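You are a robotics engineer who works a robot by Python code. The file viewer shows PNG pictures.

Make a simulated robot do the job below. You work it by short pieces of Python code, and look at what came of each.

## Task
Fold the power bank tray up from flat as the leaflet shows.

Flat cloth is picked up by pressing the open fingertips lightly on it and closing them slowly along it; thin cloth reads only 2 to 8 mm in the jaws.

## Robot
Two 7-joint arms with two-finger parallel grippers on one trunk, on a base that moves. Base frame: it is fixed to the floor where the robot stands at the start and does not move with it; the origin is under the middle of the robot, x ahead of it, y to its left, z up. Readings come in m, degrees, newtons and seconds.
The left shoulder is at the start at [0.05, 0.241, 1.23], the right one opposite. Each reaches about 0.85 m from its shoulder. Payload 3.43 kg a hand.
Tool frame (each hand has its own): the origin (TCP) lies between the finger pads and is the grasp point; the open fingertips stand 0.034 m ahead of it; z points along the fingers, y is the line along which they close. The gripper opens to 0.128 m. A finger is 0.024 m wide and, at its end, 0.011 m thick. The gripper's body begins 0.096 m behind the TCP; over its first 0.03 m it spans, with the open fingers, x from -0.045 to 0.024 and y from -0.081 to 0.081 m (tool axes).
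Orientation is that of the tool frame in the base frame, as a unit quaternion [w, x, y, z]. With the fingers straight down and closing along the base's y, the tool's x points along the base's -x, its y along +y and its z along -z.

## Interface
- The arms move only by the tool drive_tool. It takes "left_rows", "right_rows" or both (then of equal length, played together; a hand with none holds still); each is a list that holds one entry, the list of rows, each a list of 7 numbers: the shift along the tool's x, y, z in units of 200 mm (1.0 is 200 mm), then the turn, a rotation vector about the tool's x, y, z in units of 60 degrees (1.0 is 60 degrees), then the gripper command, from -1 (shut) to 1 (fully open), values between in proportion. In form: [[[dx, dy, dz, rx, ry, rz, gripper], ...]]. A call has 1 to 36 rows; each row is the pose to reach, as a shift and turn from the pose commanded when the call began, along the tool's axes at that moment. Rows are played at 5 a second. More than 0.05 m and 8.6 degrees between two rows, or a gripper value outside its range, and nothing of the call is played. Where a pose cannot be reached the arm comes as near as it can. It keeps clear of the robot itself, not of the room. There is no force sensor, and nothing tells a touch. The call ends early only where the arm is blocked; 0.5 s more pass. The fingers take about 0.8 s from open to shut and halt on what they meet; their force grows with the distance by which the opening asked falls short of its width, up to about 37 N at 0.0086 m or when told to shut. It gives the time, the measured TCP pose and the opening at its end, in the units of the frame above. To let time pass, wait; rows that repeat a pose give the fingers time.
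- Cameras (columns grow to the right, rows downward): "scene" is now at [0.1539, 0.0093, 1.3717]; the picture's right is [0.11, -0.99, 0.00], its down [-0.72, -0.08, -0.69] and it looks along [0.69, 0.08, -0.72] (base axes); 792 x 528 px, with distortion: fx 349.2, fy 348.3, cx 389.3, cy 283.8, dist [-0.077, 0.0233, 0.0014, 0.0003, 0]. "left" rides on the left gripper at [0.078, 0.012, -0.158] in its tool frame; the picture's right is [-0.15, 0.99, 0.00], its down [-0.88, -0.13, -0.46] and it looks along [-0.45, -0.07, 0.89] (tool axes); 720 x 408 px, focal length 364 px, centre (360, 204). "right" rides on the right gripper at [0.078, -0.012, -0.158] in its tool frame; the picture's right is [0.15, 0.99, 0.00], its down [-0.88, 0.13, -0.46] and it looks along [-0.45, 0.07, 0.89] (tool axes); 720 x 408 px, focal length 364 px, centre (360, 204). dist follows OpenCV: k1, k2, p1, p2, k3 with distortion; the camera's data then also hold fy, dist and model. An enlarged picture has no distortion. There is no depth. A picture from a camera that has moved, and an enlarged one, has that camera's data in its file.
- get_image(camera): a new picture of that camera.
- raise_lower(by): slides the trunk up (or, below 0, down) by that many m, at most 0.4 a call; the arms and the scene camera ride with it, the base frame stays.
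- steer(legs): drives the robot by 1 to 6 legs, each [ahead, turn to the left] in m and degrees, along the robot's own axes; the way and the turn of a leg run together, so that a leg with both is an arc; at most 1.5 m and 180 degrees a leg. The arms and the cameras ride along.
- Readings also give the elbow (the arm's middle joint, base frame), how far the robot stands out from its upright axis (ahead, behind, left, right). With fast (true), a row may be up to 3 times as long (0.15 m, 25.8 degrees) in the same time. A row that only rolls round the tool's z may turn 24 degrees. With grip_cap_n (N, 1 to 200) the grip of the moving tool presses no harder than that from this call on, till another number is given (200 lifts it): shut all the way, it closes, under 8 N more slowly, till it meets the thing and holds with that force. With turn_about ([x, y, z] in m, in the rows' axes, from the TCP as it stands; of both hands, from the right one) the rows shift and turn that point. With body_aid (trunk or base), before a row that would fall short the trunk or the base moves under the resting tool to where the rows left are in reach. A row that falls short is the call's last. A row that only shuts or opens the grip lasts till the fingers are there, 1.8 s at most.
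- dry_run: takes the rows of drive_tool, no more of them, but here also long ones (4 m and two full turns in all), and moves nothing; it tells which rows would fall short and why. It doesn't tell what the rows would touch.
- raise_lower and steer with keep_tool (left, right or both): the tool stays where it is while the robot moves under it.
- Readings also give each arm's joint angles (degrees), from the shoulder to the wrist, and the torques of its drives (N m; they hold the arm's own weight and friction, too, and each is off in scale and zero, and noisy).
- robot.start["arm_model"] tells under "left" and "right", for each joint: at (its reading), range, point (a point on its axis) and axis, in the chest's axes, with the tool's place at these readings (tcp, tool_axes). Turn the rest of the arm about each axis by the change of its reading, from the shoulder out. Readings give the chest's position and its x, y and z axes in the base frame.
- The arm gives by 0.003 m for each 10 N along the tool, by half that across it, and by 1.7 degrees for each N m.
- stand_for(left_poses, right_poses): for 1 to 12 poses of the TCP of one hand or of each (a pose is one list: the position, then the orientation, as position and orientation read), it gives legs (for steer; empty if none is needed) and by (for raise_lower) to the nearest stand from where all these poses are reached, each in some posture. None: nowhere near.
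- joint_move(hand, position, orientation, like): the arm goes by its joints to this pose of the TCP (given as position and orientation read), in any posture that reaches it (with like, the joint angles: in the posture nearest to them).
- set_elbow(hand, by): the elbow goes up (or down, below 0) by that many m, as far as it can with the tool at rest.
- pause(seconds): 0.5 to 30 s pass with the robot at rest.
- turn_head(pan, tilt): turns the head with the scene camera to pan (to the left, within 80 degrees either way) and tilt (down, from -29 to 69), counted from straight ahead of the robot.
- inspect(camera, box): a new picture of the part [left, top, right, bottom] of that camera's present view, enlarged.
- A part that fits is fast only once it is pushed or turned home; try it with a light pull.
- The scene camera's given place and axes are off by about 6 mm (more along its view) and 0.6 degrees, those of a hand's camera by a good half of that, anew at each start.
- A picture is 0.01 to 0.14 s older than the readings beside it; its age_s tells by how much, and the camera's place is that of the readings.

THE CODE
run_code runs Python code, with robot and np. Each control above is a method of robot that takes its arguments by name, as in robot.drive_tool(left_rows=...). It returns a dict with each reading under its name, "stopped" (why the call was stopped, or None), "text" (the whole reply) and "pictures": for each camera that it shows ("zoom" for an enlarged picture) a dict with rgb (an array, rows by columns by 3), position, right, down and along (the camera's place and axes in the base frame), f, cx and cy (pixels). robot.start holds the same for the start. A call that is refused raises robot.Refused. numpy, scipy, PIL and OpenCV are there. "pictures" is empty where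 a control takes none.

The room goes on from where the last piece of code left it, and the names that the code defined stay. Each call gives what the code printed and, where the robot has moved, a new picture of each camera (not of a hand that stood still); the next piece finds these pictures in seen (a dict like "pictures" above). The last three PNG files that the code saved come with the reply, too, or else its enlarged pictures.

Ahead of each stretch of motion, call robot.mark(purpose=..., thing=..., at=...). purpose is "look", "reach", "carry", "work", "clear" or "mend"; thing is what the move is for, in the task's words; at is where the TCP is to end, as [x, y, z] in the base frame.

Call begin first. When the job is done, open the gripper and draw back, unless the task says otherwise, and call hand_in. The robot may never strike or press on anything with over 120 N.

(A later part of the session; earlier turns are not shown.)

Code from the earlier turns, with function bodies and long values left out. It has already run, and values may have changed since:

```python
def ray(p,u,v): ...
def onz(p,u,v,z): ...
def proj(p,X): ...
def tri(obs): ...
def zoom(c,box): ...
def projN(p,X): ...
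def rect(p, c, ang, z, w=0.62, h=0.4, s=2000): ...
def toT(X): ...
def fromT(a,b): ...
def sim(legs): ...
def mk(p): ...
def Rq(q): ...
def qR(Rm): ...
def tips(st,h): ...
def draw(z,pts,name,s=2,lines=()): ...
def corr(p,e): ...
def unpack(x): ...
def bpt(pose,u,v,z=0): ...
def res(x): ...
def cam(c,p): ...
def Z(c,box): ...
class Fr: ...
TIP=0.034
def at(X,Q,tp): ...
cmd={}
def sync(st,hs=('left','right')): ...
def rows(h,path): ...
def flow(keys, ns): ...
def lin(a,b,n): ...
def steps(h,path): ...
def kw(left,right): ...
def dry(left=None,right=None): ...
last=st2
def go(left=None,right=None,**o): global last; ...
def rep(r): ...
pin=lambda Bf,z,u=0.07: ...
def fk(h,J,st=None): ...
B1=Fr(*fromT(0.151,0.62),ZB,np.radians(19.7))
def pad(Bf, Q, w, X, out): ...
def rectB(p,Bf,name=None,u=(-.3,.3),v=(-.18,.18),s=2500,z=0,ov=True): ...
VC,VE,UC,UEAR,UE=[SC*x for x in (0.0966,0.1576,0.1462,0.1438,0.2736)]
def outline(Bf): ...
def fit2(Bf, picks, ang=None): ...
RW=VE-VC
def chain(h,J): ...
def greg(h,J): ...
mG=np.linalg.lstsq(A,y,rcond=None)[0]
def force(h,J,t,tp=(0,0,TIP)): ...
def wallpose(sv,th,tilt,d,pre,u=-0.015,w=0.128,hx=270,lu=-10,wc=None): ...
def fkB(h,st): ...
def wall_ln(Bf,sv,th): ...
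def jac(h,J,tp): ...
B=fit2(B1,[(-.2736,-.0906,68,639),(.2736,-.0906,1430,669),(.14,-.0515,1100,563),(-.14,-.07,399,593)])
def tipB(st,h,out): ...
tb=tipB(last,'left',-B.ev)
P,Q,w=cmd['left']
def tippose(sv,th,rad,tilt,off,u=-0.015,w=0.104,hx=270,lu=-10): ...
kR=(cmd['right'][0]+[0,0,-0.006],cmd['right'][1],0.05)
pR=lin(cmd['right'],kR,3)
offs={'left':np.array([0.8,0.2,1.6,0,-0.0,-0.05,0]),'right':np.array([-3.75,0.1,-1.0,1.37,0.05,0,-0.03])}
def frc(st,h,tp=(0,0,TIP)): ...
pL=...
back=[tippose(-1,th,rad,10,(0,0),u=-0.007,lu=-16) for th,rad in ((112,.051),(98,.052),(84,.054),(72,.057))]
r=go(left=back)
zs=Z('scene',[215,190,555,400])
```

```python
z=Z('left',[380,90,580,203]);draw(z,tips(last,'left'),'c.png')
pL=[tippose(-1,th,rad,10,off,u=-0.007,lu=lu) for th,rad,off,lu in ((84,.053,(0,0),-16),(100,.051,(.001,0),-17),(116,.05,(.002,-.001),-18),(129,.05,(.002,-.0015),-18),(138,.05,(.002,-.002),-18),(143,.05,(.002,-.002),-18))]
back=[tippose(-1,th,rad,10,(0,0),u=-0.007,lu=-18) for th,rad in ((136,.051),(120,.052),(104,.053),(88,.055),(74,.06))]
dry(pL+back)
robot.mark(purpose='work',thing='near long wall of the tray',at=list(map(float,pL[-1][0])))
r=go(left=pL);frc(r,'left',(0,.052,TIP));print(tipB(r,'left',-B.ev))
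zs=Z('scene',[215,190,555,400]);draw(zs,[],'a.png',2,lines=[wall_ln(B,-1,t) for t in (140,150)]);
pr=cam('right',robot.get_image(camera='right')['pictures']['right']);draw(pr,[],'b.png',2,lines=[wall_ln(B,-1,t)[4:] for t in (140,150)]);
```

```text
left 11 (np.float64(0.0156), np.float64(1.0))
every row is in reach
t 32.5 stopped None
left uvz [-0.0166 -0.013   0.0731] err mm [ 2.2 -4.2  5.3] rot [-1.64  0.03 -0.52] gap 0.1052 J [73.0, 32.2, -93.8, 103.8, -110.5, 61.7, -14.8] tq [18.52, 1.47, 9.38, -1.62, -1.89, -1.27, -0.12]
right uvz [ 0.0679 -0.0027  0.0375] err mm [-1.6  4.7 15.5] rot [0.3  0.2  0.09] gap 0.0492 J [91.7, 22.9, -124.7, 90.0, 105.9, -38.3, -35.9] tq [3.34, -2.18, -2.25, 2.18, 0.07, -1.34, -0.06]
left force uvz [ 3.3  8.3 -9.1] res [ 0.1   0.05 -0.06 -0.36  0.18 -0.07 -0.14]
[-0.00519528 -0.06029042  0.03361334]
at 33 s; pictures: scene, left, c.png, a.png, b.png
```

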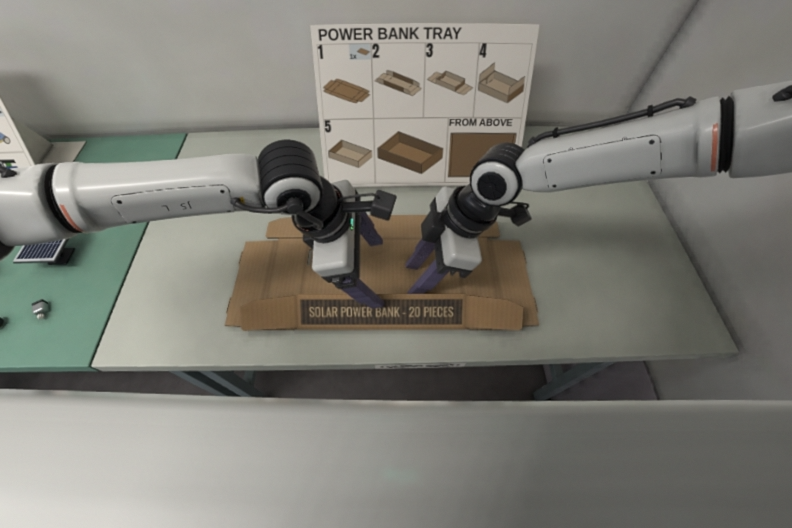

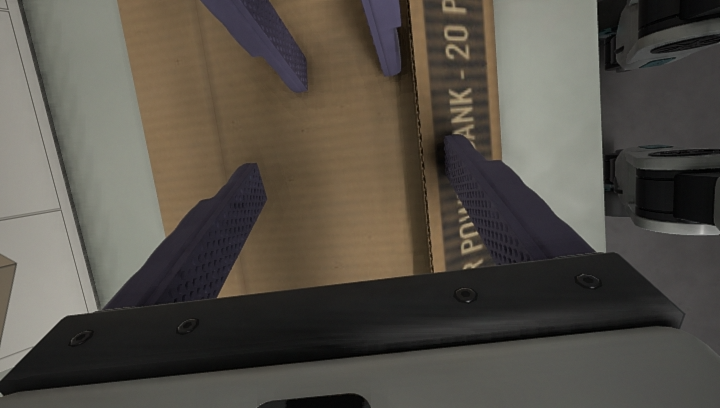

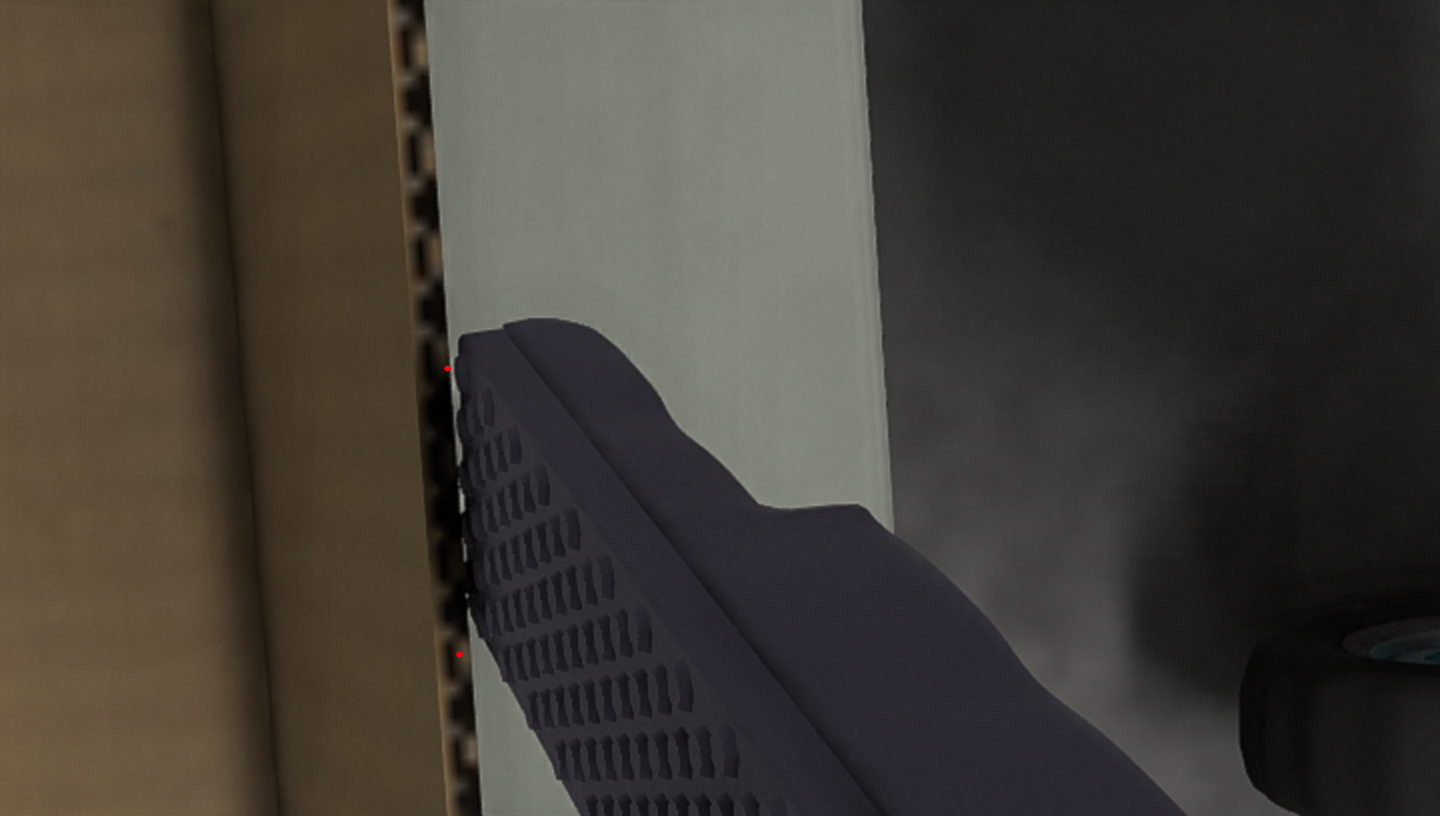

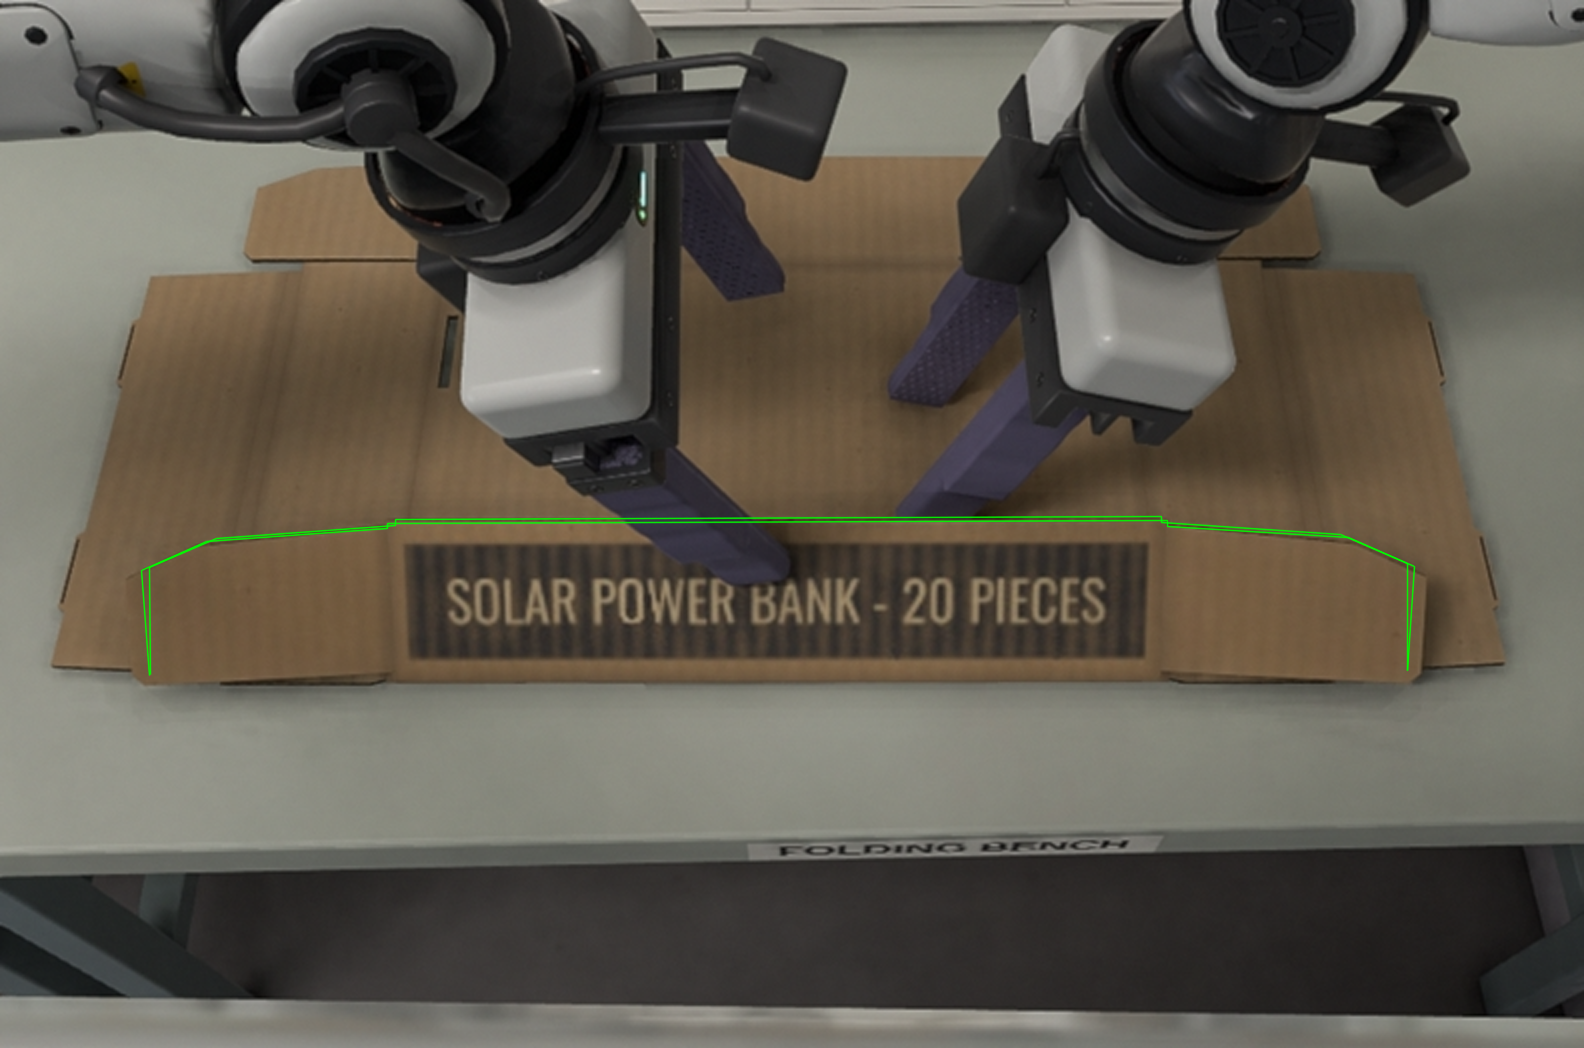

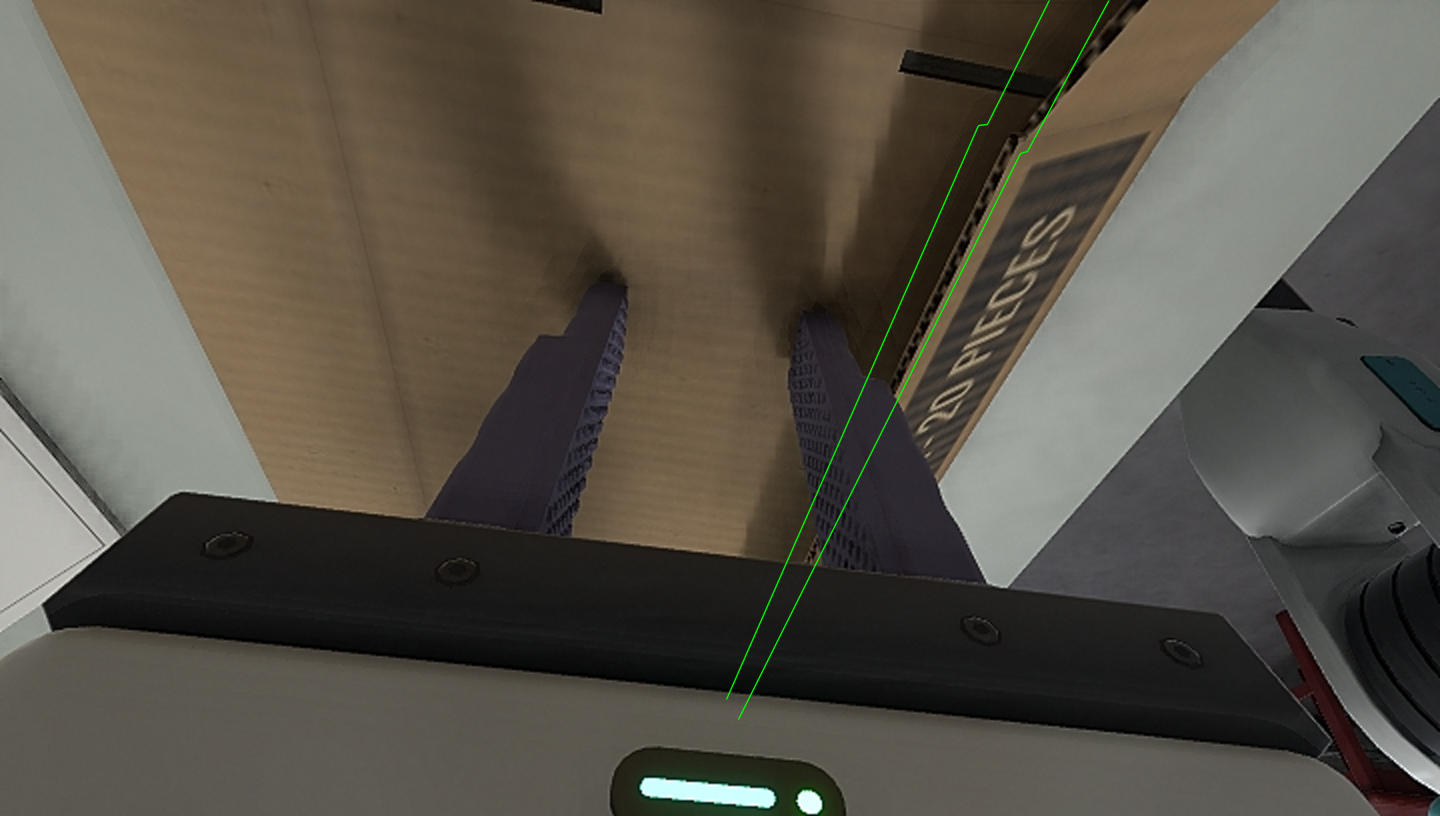

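```python
back=[tippose(-1,th,rad,10,(0,0),u=-0.007,lu=-18) for th,rad in ((134,.051),(119,.052),(103,.053),(87,.055),(72,.061))]
robot.mark(purpose='clear',thing='near long wall of the tray',at=list(map(float,back[-1][0])))
r=go(left=back);frc(r,'left',(0,.052,TIP));print(tipB(r,'left',-B.ev))
zs=Z('scene',[215,190,555,400]);draw(zs,[],'a.png',2,lines=[wall_ln(B,-1,t) for t in (70,80,90)]);
z=Z('left',[380,90,580,203]);draw(z,tips(last,'left'),'c.png');
```

```text
t 34.7 stopped None
left uvz [-0.0174 -0.0701  0.0982] err mm [ 1.4 -0.5  0.5] rot [ 0.04 -0.04 -0.07] gap 0.1044 J [73.4, 35.7, -93.7, 119.1, -117.5, 66.5, -2.2] tq [16.06, 0.43, 9.3, 2.37, -0.13, -0.37, 0.01]
right uvz [ 0.0679 -0.0026  0.0375] err mm [-1.5  4.8 15.5] rot [0.29 0.22 0.03] gap 0.0492 J [91.8, 22.9, -124.8, 90.2, 105.8, -38.3, -35.8] tq [3.34, -1.96, -2.19, 1.02, -0.12, -1.15, -0.11]
left force uvz [ 0.1 -0.3 -0.4] res [-0.24 -0.25  0.25 -0.03 -0.03  0.12  0.  ]
[-0.00557505 -0.11571175  0.05743488]
at 35 s; pictures: scene, left, a.png, c.png
```

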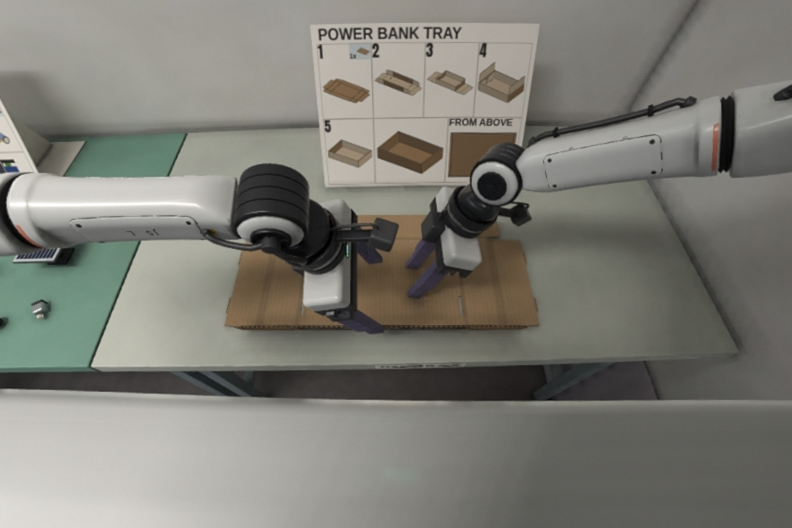

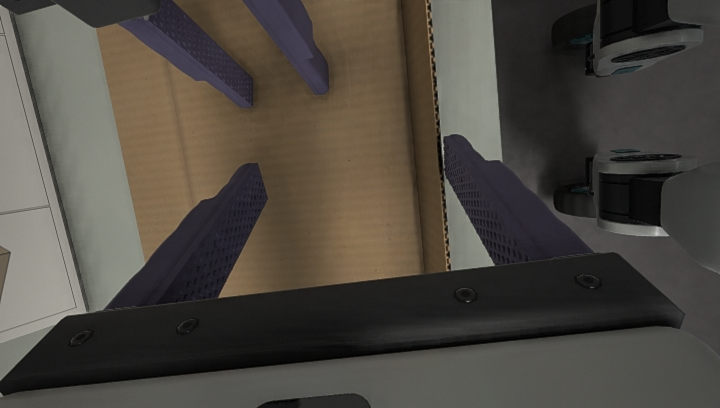

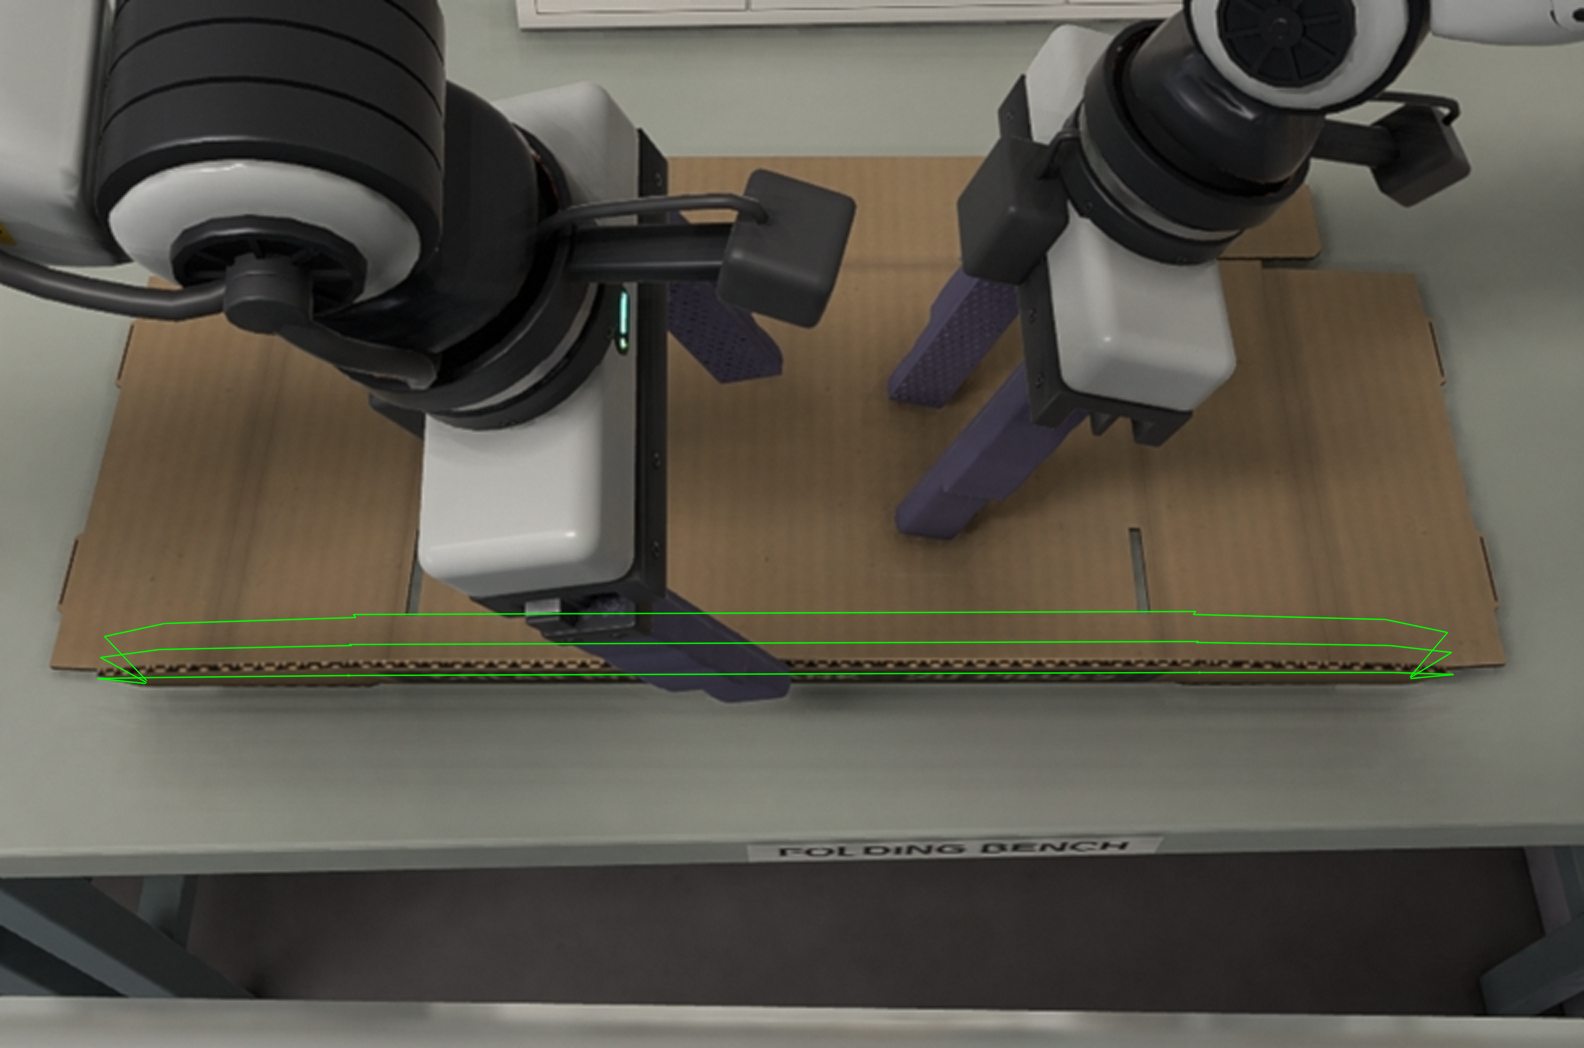

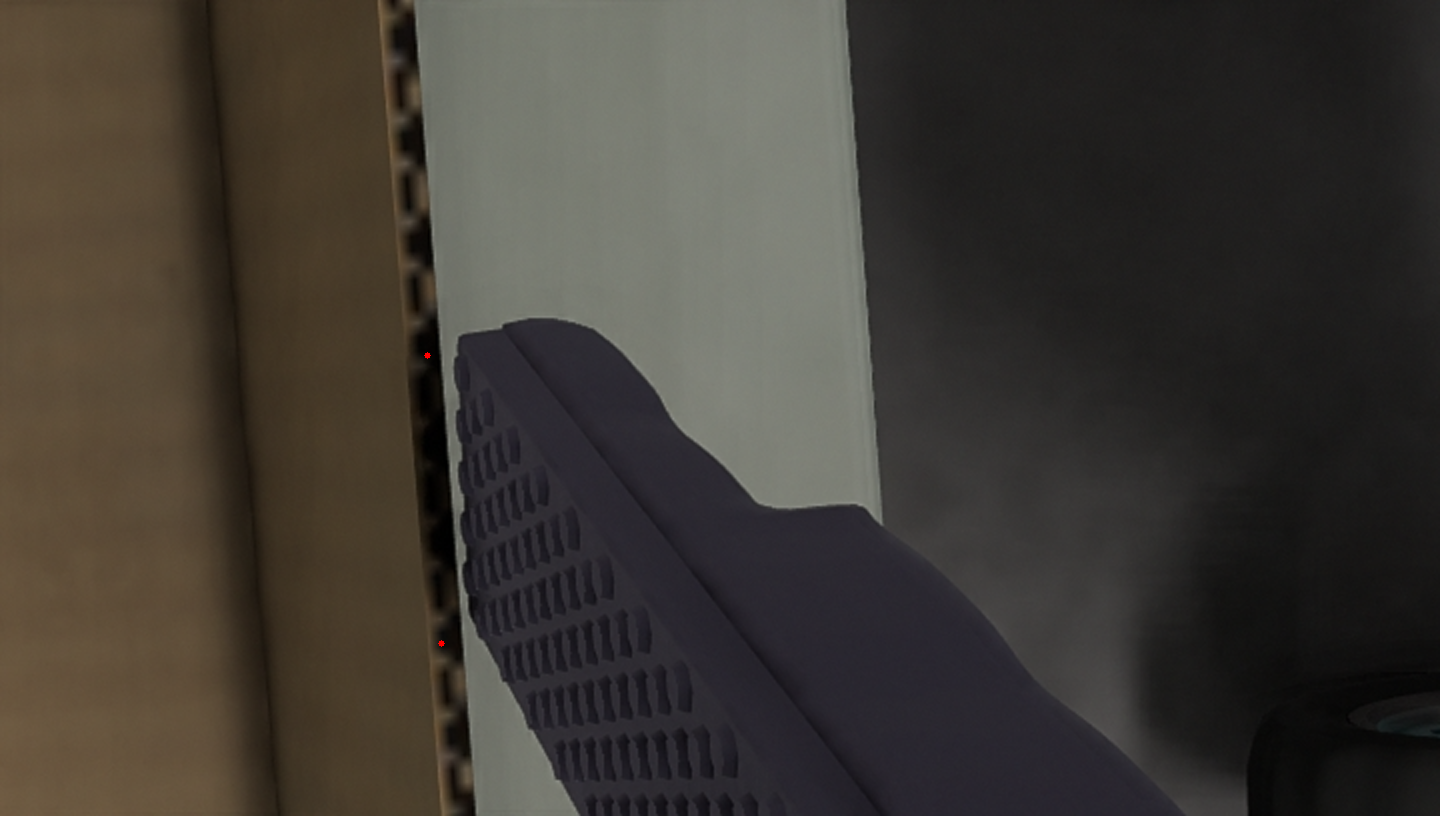

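```python
ZB=0.803;B=Fr(*B.c[:2],ZB,B.an);TH=0.003
def farpose(th,tilt,push,u,lu,w,dz=0):
    t=np.radians(th);X=B.p(u,VC+RW*np.cos(t)-push,-TH+RW*np.sin(t)+dz)
    return pad(B,B.q(270,lu=lu,lv=tilt),w,X,B.ev)
for u,lu,w in ((-0.02,-4,0.10),(-0.03,-4,0.10),(-0.02,-8,0.10),(-0.02,-4,0.07)):
    up=(cmd['left'][0]+[0,0,0.02],cmd['left'][1],w)
    ov=farpose(0,5,-0.006,u,-12,w,0.06)
    p=[up,ov,farpose(0,5,-0.006,u,lu,w,-0.002),farpose(0,5,0.008,u,lu,w,-0.002),farpose(30,10,0.008,u,lu-2,w),farpose(60,15,0.008,u,-12,w,-.008),farpose(90,12,0.004,u,-16,w,-.008),farpose(135,10,0.0,u,-18,w,-.008)]
    print(u,lu,w);dry(p)
```

```text
-0.02 -4 0.1
left 8 (np.float64(0.1871), np.float64(16.1))
every row is in reach
-0.03 -4 0.1
left 8 (np.float64(0.1879), np.float64(16.1))
every row is in reach
-0.02 -8 0.1
left 8 (np.float64(0.1871), np.float64(16.1))
every row is in reach
-0.02 -4 0.07
left 8 (np.float64(0.2021), np.float64(16.1))
every row is in reach
at 35 s; pictures: scene
```

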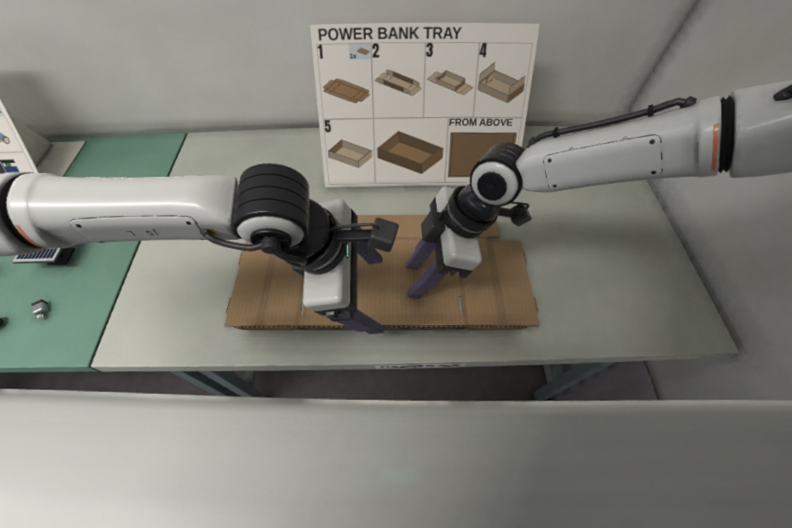

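```python
from scipy.spatial import cKDTree
import itertools
def boxpts(lo,hi,st=0.006):
    g=[np.linspace(a,b,max(2,int(np.ceil((b-a)/st))+1)) for a,b in zip(lo,hi)]
    X=np.array(np.meshgrid(*g,indexing='ij')).reshape(3,-1).T
    return X[(np.isclose(X,lo)|np.isclose(X,hi)).any(1)]
def parts(h,w):
    s=1 if h=='left' else -1
    return {'f1':((-.012,w/2,-.096),(.012,w/2+.016,.034)),'f2':((-.012,-w/2-.016,-.096),(.012,-w/2,.034)),
     'body':((-.024,-.083,-.15),(.024,.083,-.096)),'side':((-.05,-.025,-.16),(-.02,.025,-.11)),
     'wrist':((-.038,-.038,-.275),(.038,.038,-.15)),'arm':((.03,-.012+s*.006,-.185),(.08,.012+s*.006,-.168)),'cam':((.066,s*.012-.017,-.19),(.104,s*.012+.017,-.152))}
def handpts(h,k,only=None):
    P,Q,w=k;return {n:P+Q.apply(boxpts(*b)) for n,b in parts(h,w).items()}
def clear(kl,kr):
    a=handpts('left',kl);b=handpts('right',kr);best=(9,)
    for nb,pb in b.items():
        t=cKDTree(pb)
        for na,pa in a.items():
            best=min(best,(round(float(t.query(pa)[0].min()),4),na,nb))
    return best
def meas(h,st=None):
    st=st or last;return (np.array(st[h+'_position']),Rq(st[h+'_orientation']),st[h+'_finger_gap'])
def boxlines(k,h):
    P,Q,w=k;L=[]
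    for lo,hi in parts(h,w).values():
        c=list(itertools.product(*zip(lo,hi)))
        for a,b in itertools.combinations(c,2):
            if sum(x!=y for x,y in zip(a,b))==1: L.append([P+Q.apply(a),P+Q.apply(b)])
    return L
zs=Z('scene',[215,130,555,400]);draw(zs,[],'a.png',2,lines=boxlines(meas('left'),'left')+boxlines(meas('right'),'right'))
for u,lu,w in ((-0.02,-4,0.10),(-0.03,-2,0.10),(-0.01,-4,0.10),(-0.02,-2,0.07)):
    print(u,lu,w,[clear(k,meas('right')) for k in (farpose(0,5,0.002,u,lu,w),farpose(30,10,0.008,u,lu-2,w),farpose(60,15,0.008,u,-12,w,-.008),farpose(125,10,0.0,u,-18,w,-.008))])
```

```text
-0.02 -4 0.1 [(0.0295, 'cam', 'body'), (0.06, 'cam', 'body'), (0.0731, 'f1', 'f2'), (0.0655, 'f2', 'f2')]
-0.03 -2 0.1 [(0.0313, 'cam', 'body'), (0.0593, 'cam', 'body'), (0.0824, 'f1', 'f2'), (0.0744, 'f2', 'f2')]
-0.01 -4 0.1 [(0.0218, 'cam', 'body'), (0.0534, 'f1', 'f2'), (0.0636, 'f1', 'f2'), (0.0569, 'f2', 'f2')]
-0.02 -2 0.07 [(0.0331, 'cam', 'body'), (0.058, 'cam', 'body'), (0.0704, 'f1', 'f2'), (0.0655, 'f2', 'f2')]
at 35 s; pictures: a.png
```

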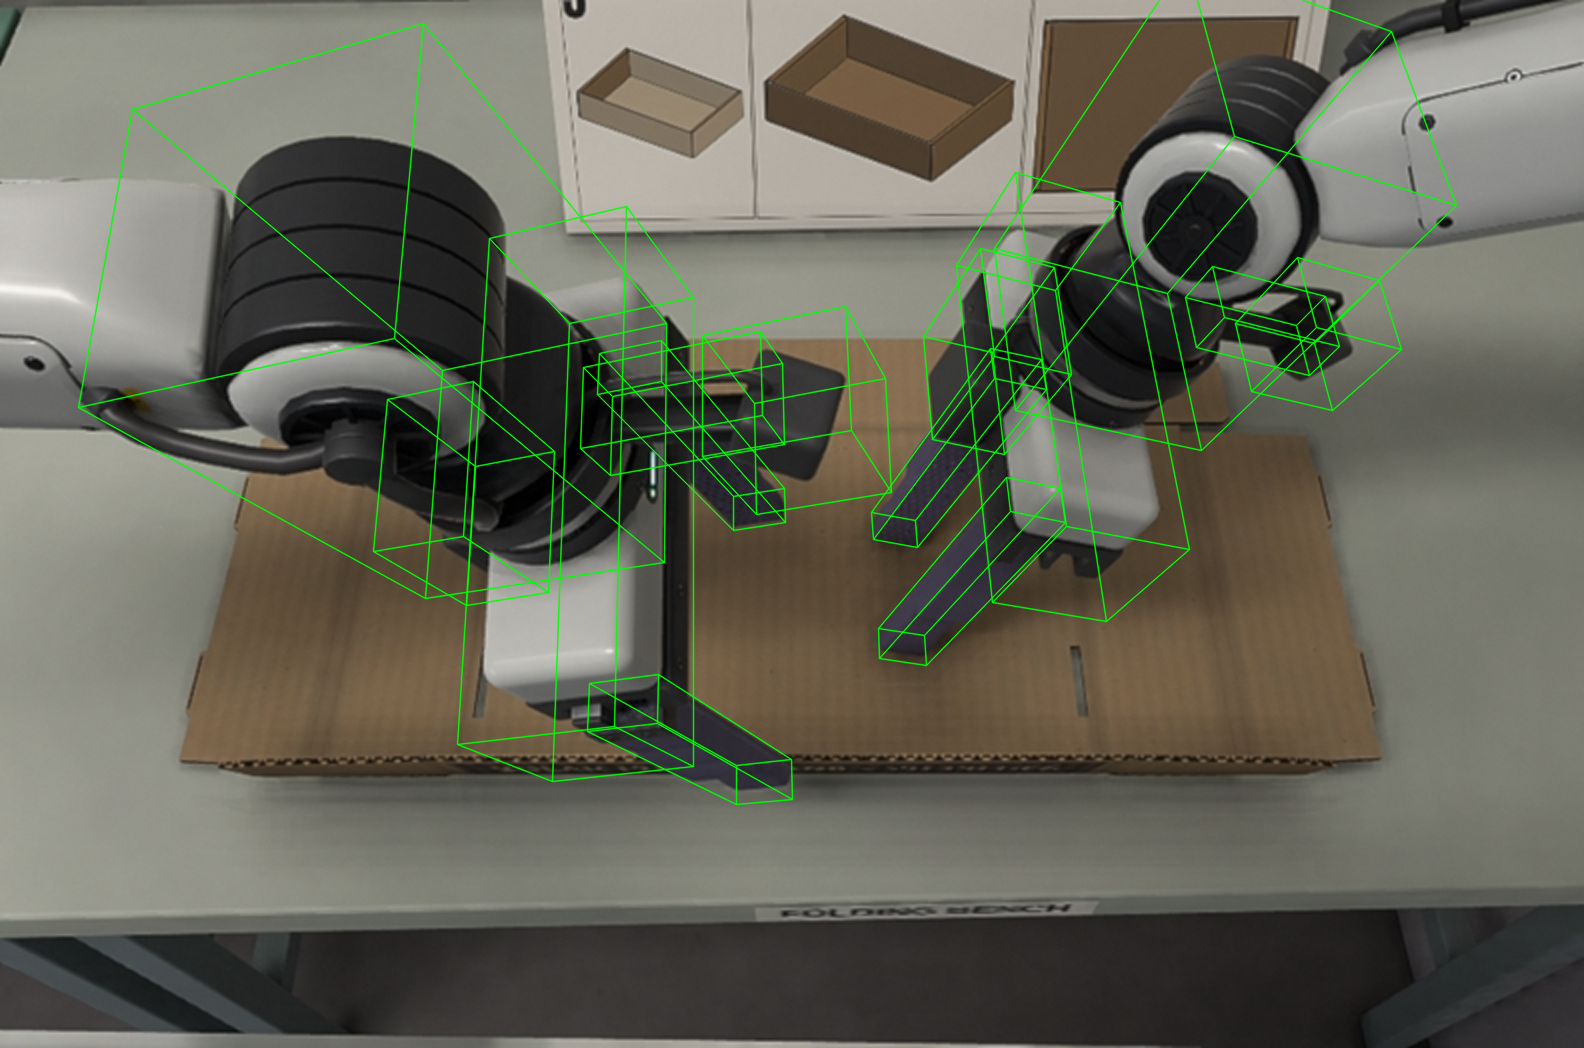

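```python
c=cmd['left']
up=(c[0]+0.004*B.ev+[0,0,0.02],c[1],0.104)
ov=farpose(0,3,-0.004,-0.012,-7,0.104,0.035)
kf=farpose(0,5,-0.006,-0.01,-1,0.104,-0.001)
pL=flow([c,up,ov,farpose(0,5,-0.006,-0.01,-1,0.104,0.006)],[2,8,3])+lin(farpose(0,5,-0.006,-0.01,-1,0.104,0.006),kf,2)
print(min(clear(k,meas('right')) for k in pL));dry(pL)
robot.mark(purpose='reach',thing='far long wall of the tray',at=list(map(float,pL[-1][0])))
r=go(left=pL);frc(r,'left',(0,-.052,TIP));print(tipB(r,'left',B.ev),fkB('left',r))
zs=Z('scene',[215,190,555,400]);draw(zs,[],'a.png',2,lines=[wall_ln(B,-1,t) for t in (50,60,70,80)]);
z=Z('left',[160,120,360,233]);draw(z,tips(last,'left'),'c.png',lines=[[B.p(-.14,VE),B.p(.14,VE)]]);
```

```text
(0.0193, 'cam', 'body')
left 15 (np.float64(0.0283), np.float64(2.5))
every row is in reach
t 37.9 stopped None
left uvz [-0.0095  0.1162  0.0357] err mm [1.1 2.2 1.3] rot [ 0.09 -0.41  0.17] gap 0.1039 J [74.6, -6.8, -91.9, 25.7, -92.7, 79.7, -56.3] tq [20.72, -1.0, 3.79, 0.77, -0.18, -0.69, -0.02]
right uvz [ 0.0679 -0.0027  0.0363] err mm [-1.6  4.7 15.5] rot [0.14 0.23 0.12] gap 0.0492 J [91.7, 22.9, -124.8, 90.1, 105.8, -38.3, -35.8] tq [3.21, -2.39, -1.96, 1.39, 0.0, -1.34, -0.14]
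left force uvz [ 0.7  3.4 -7.7] res [ 0.18 -0.05 -0.76  0.56 -0.04 -0.02  0.01]
[-0.00873435  0.16508571 -0.00261413] [-0.0102  0.1161  0.0371]
at 38 s; pictures: scene, left, a.png, c.png
```

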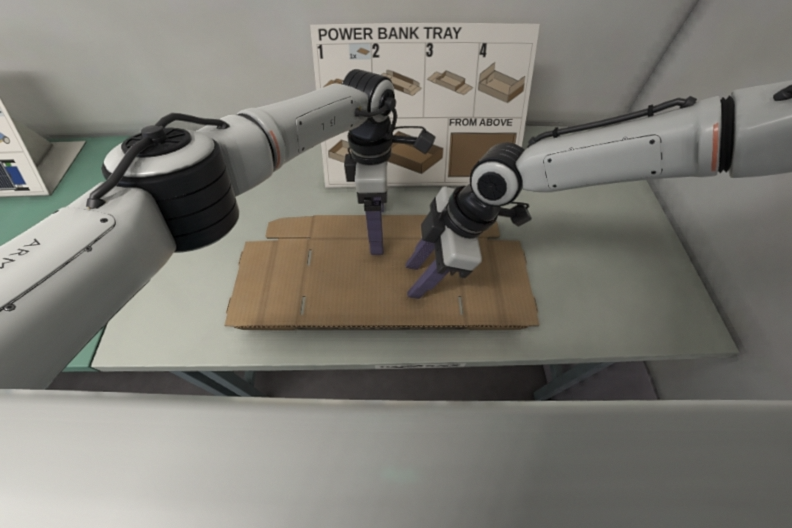

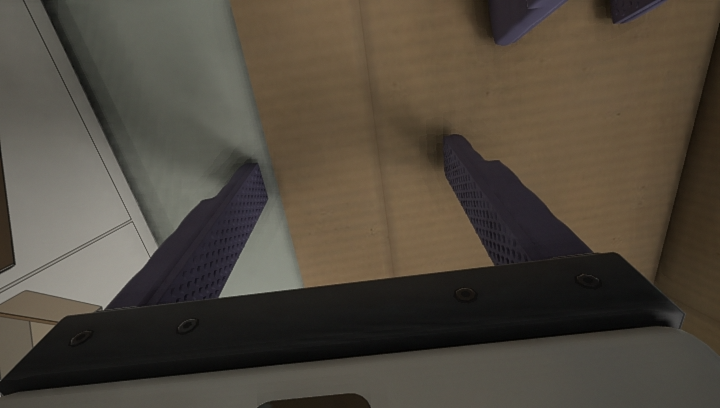

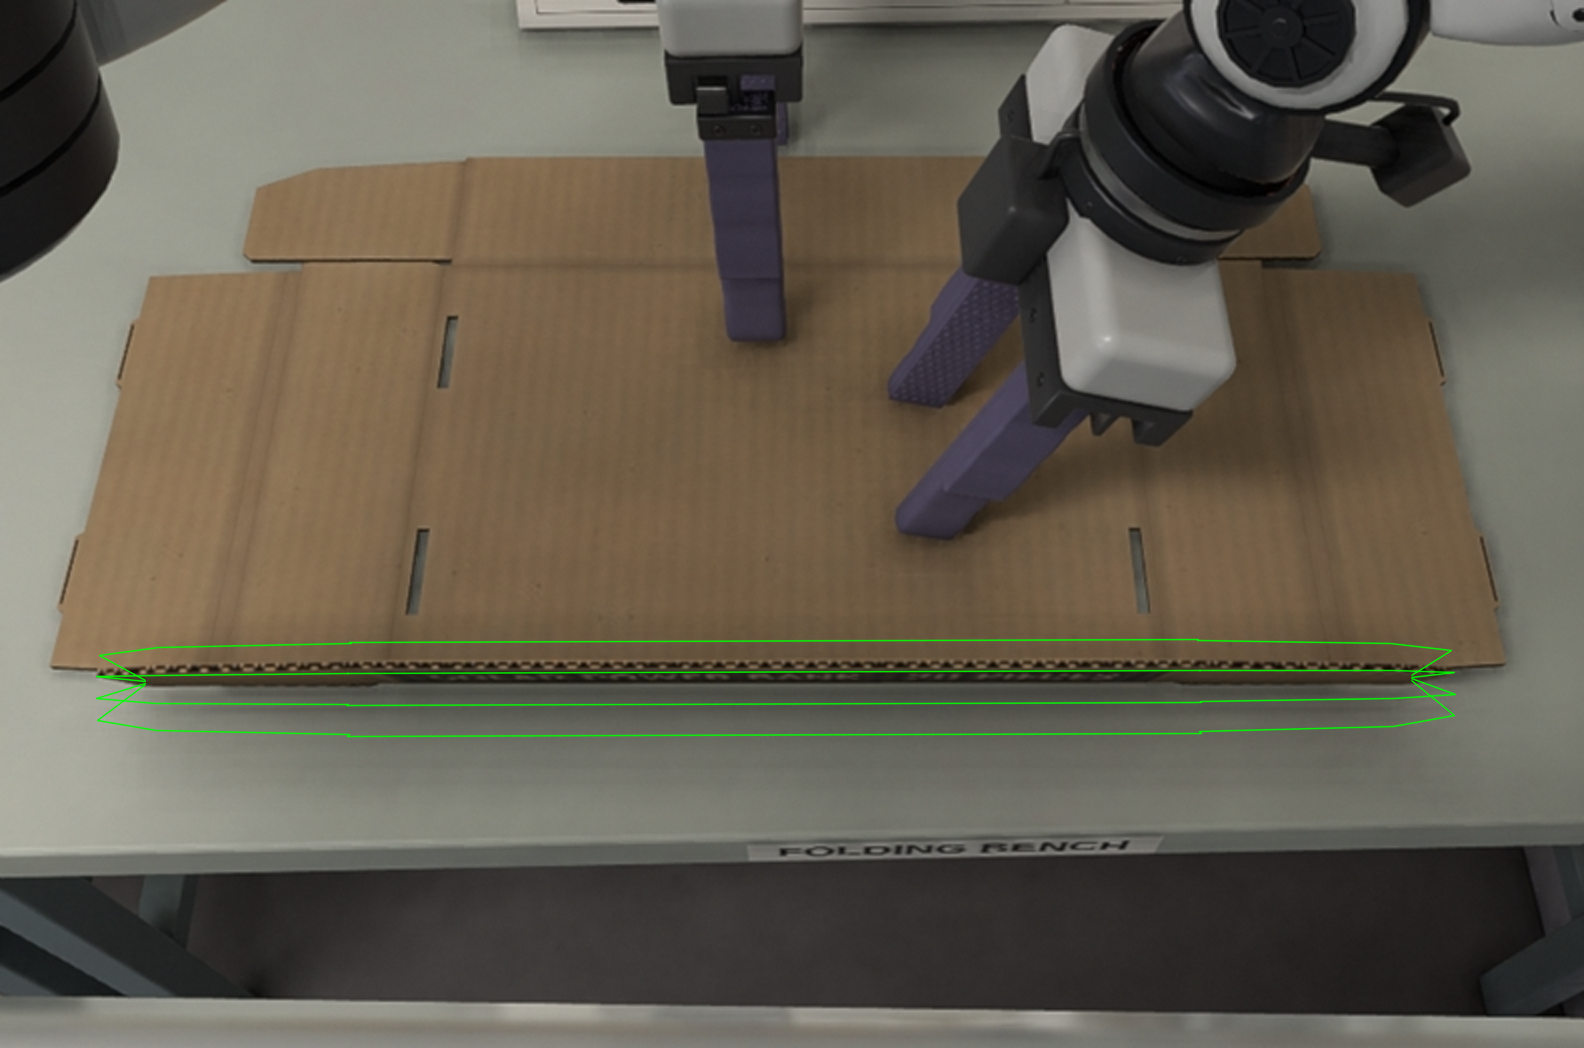

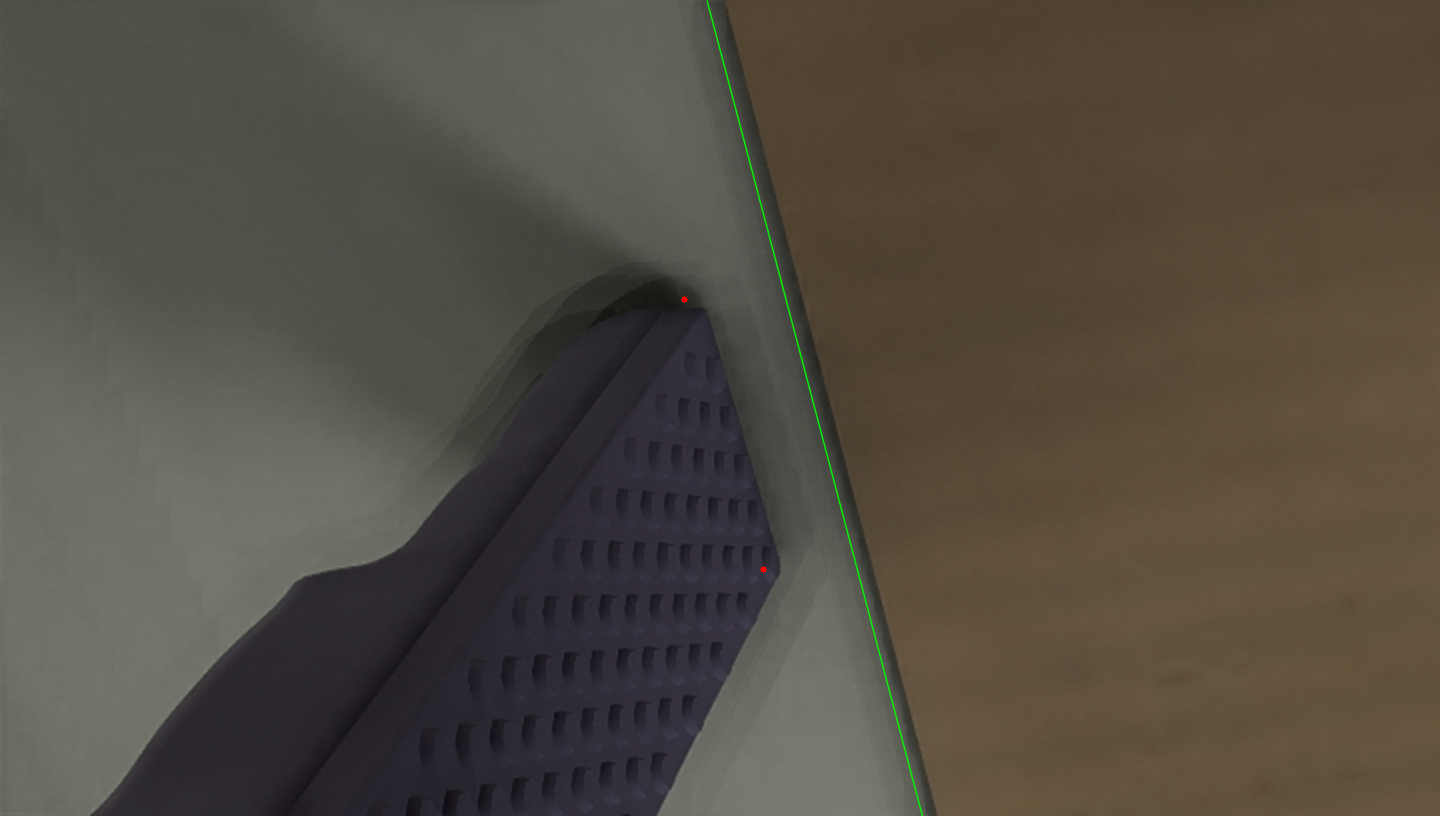

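```python
k1=farpose(0,5.5,0.009,-0.01,-1,0.104,-0.001)
pL=lin(cmd['left'],k1,3)
robot.mark(purpose='work',thing='far long wall of the tray',at=list(map(float,pL[-1][0])))
r=go(left=pL);frc(r,'left',(0,-.052,TIP));frc(r,'right');print(tipB(r,'left',B.ev),fkB('left',r))
zs=Z('scene',[215,190,555,400]);rectB(zs,B,'a.png')
z=Z('left',[160,120,360,233]);draw(z,tips(last,'left'),'c.png',lines=[[B.p(-.14,VE),B.p(.14,VE)]]);
```

```text
t 38.8 stopped None
left uvz [-0.0111  0.1051  0.037 ] err mm [-0.5  5.7  2.2] rot [ 1.12 -0.17  0.23] gap 0.1053 J [74.7, -1.3, -92.8, 37.7, -93.9, 79.0, -49.3] tq [17.68, -2.96, 5.32, 2.17, 1.08, 1.85, -0.05]
right uvz [ 0.0674 -0.0056  0.0349] err mm [-2.   1.7 14.1] rot [0.13 0.34 0.47] gap 0.0496 J [91.8, 22.9, -124.8, 90.3, 105.9, -38.4, -36.0] tq [4.32, -1.91, -2.38, -0.1, -0.5, -0.72, 0.09]
left force uvz [-0.3 -7.6 -4.2] res [-0.05 -0.6  -0.1   0.17 -0.34  0.11 -0.08]
right force uvz [ -4.9   2.7 -31.1] res [ 0.07 -0.43 -0.09 -0.63  0.32 -0.11  0.12]
[-0.01056567  0.15497627 -0.00091355] [-0.012   0.1052  0.0366]
at 39 s; pictures: scene, left, a.png, c.png
```

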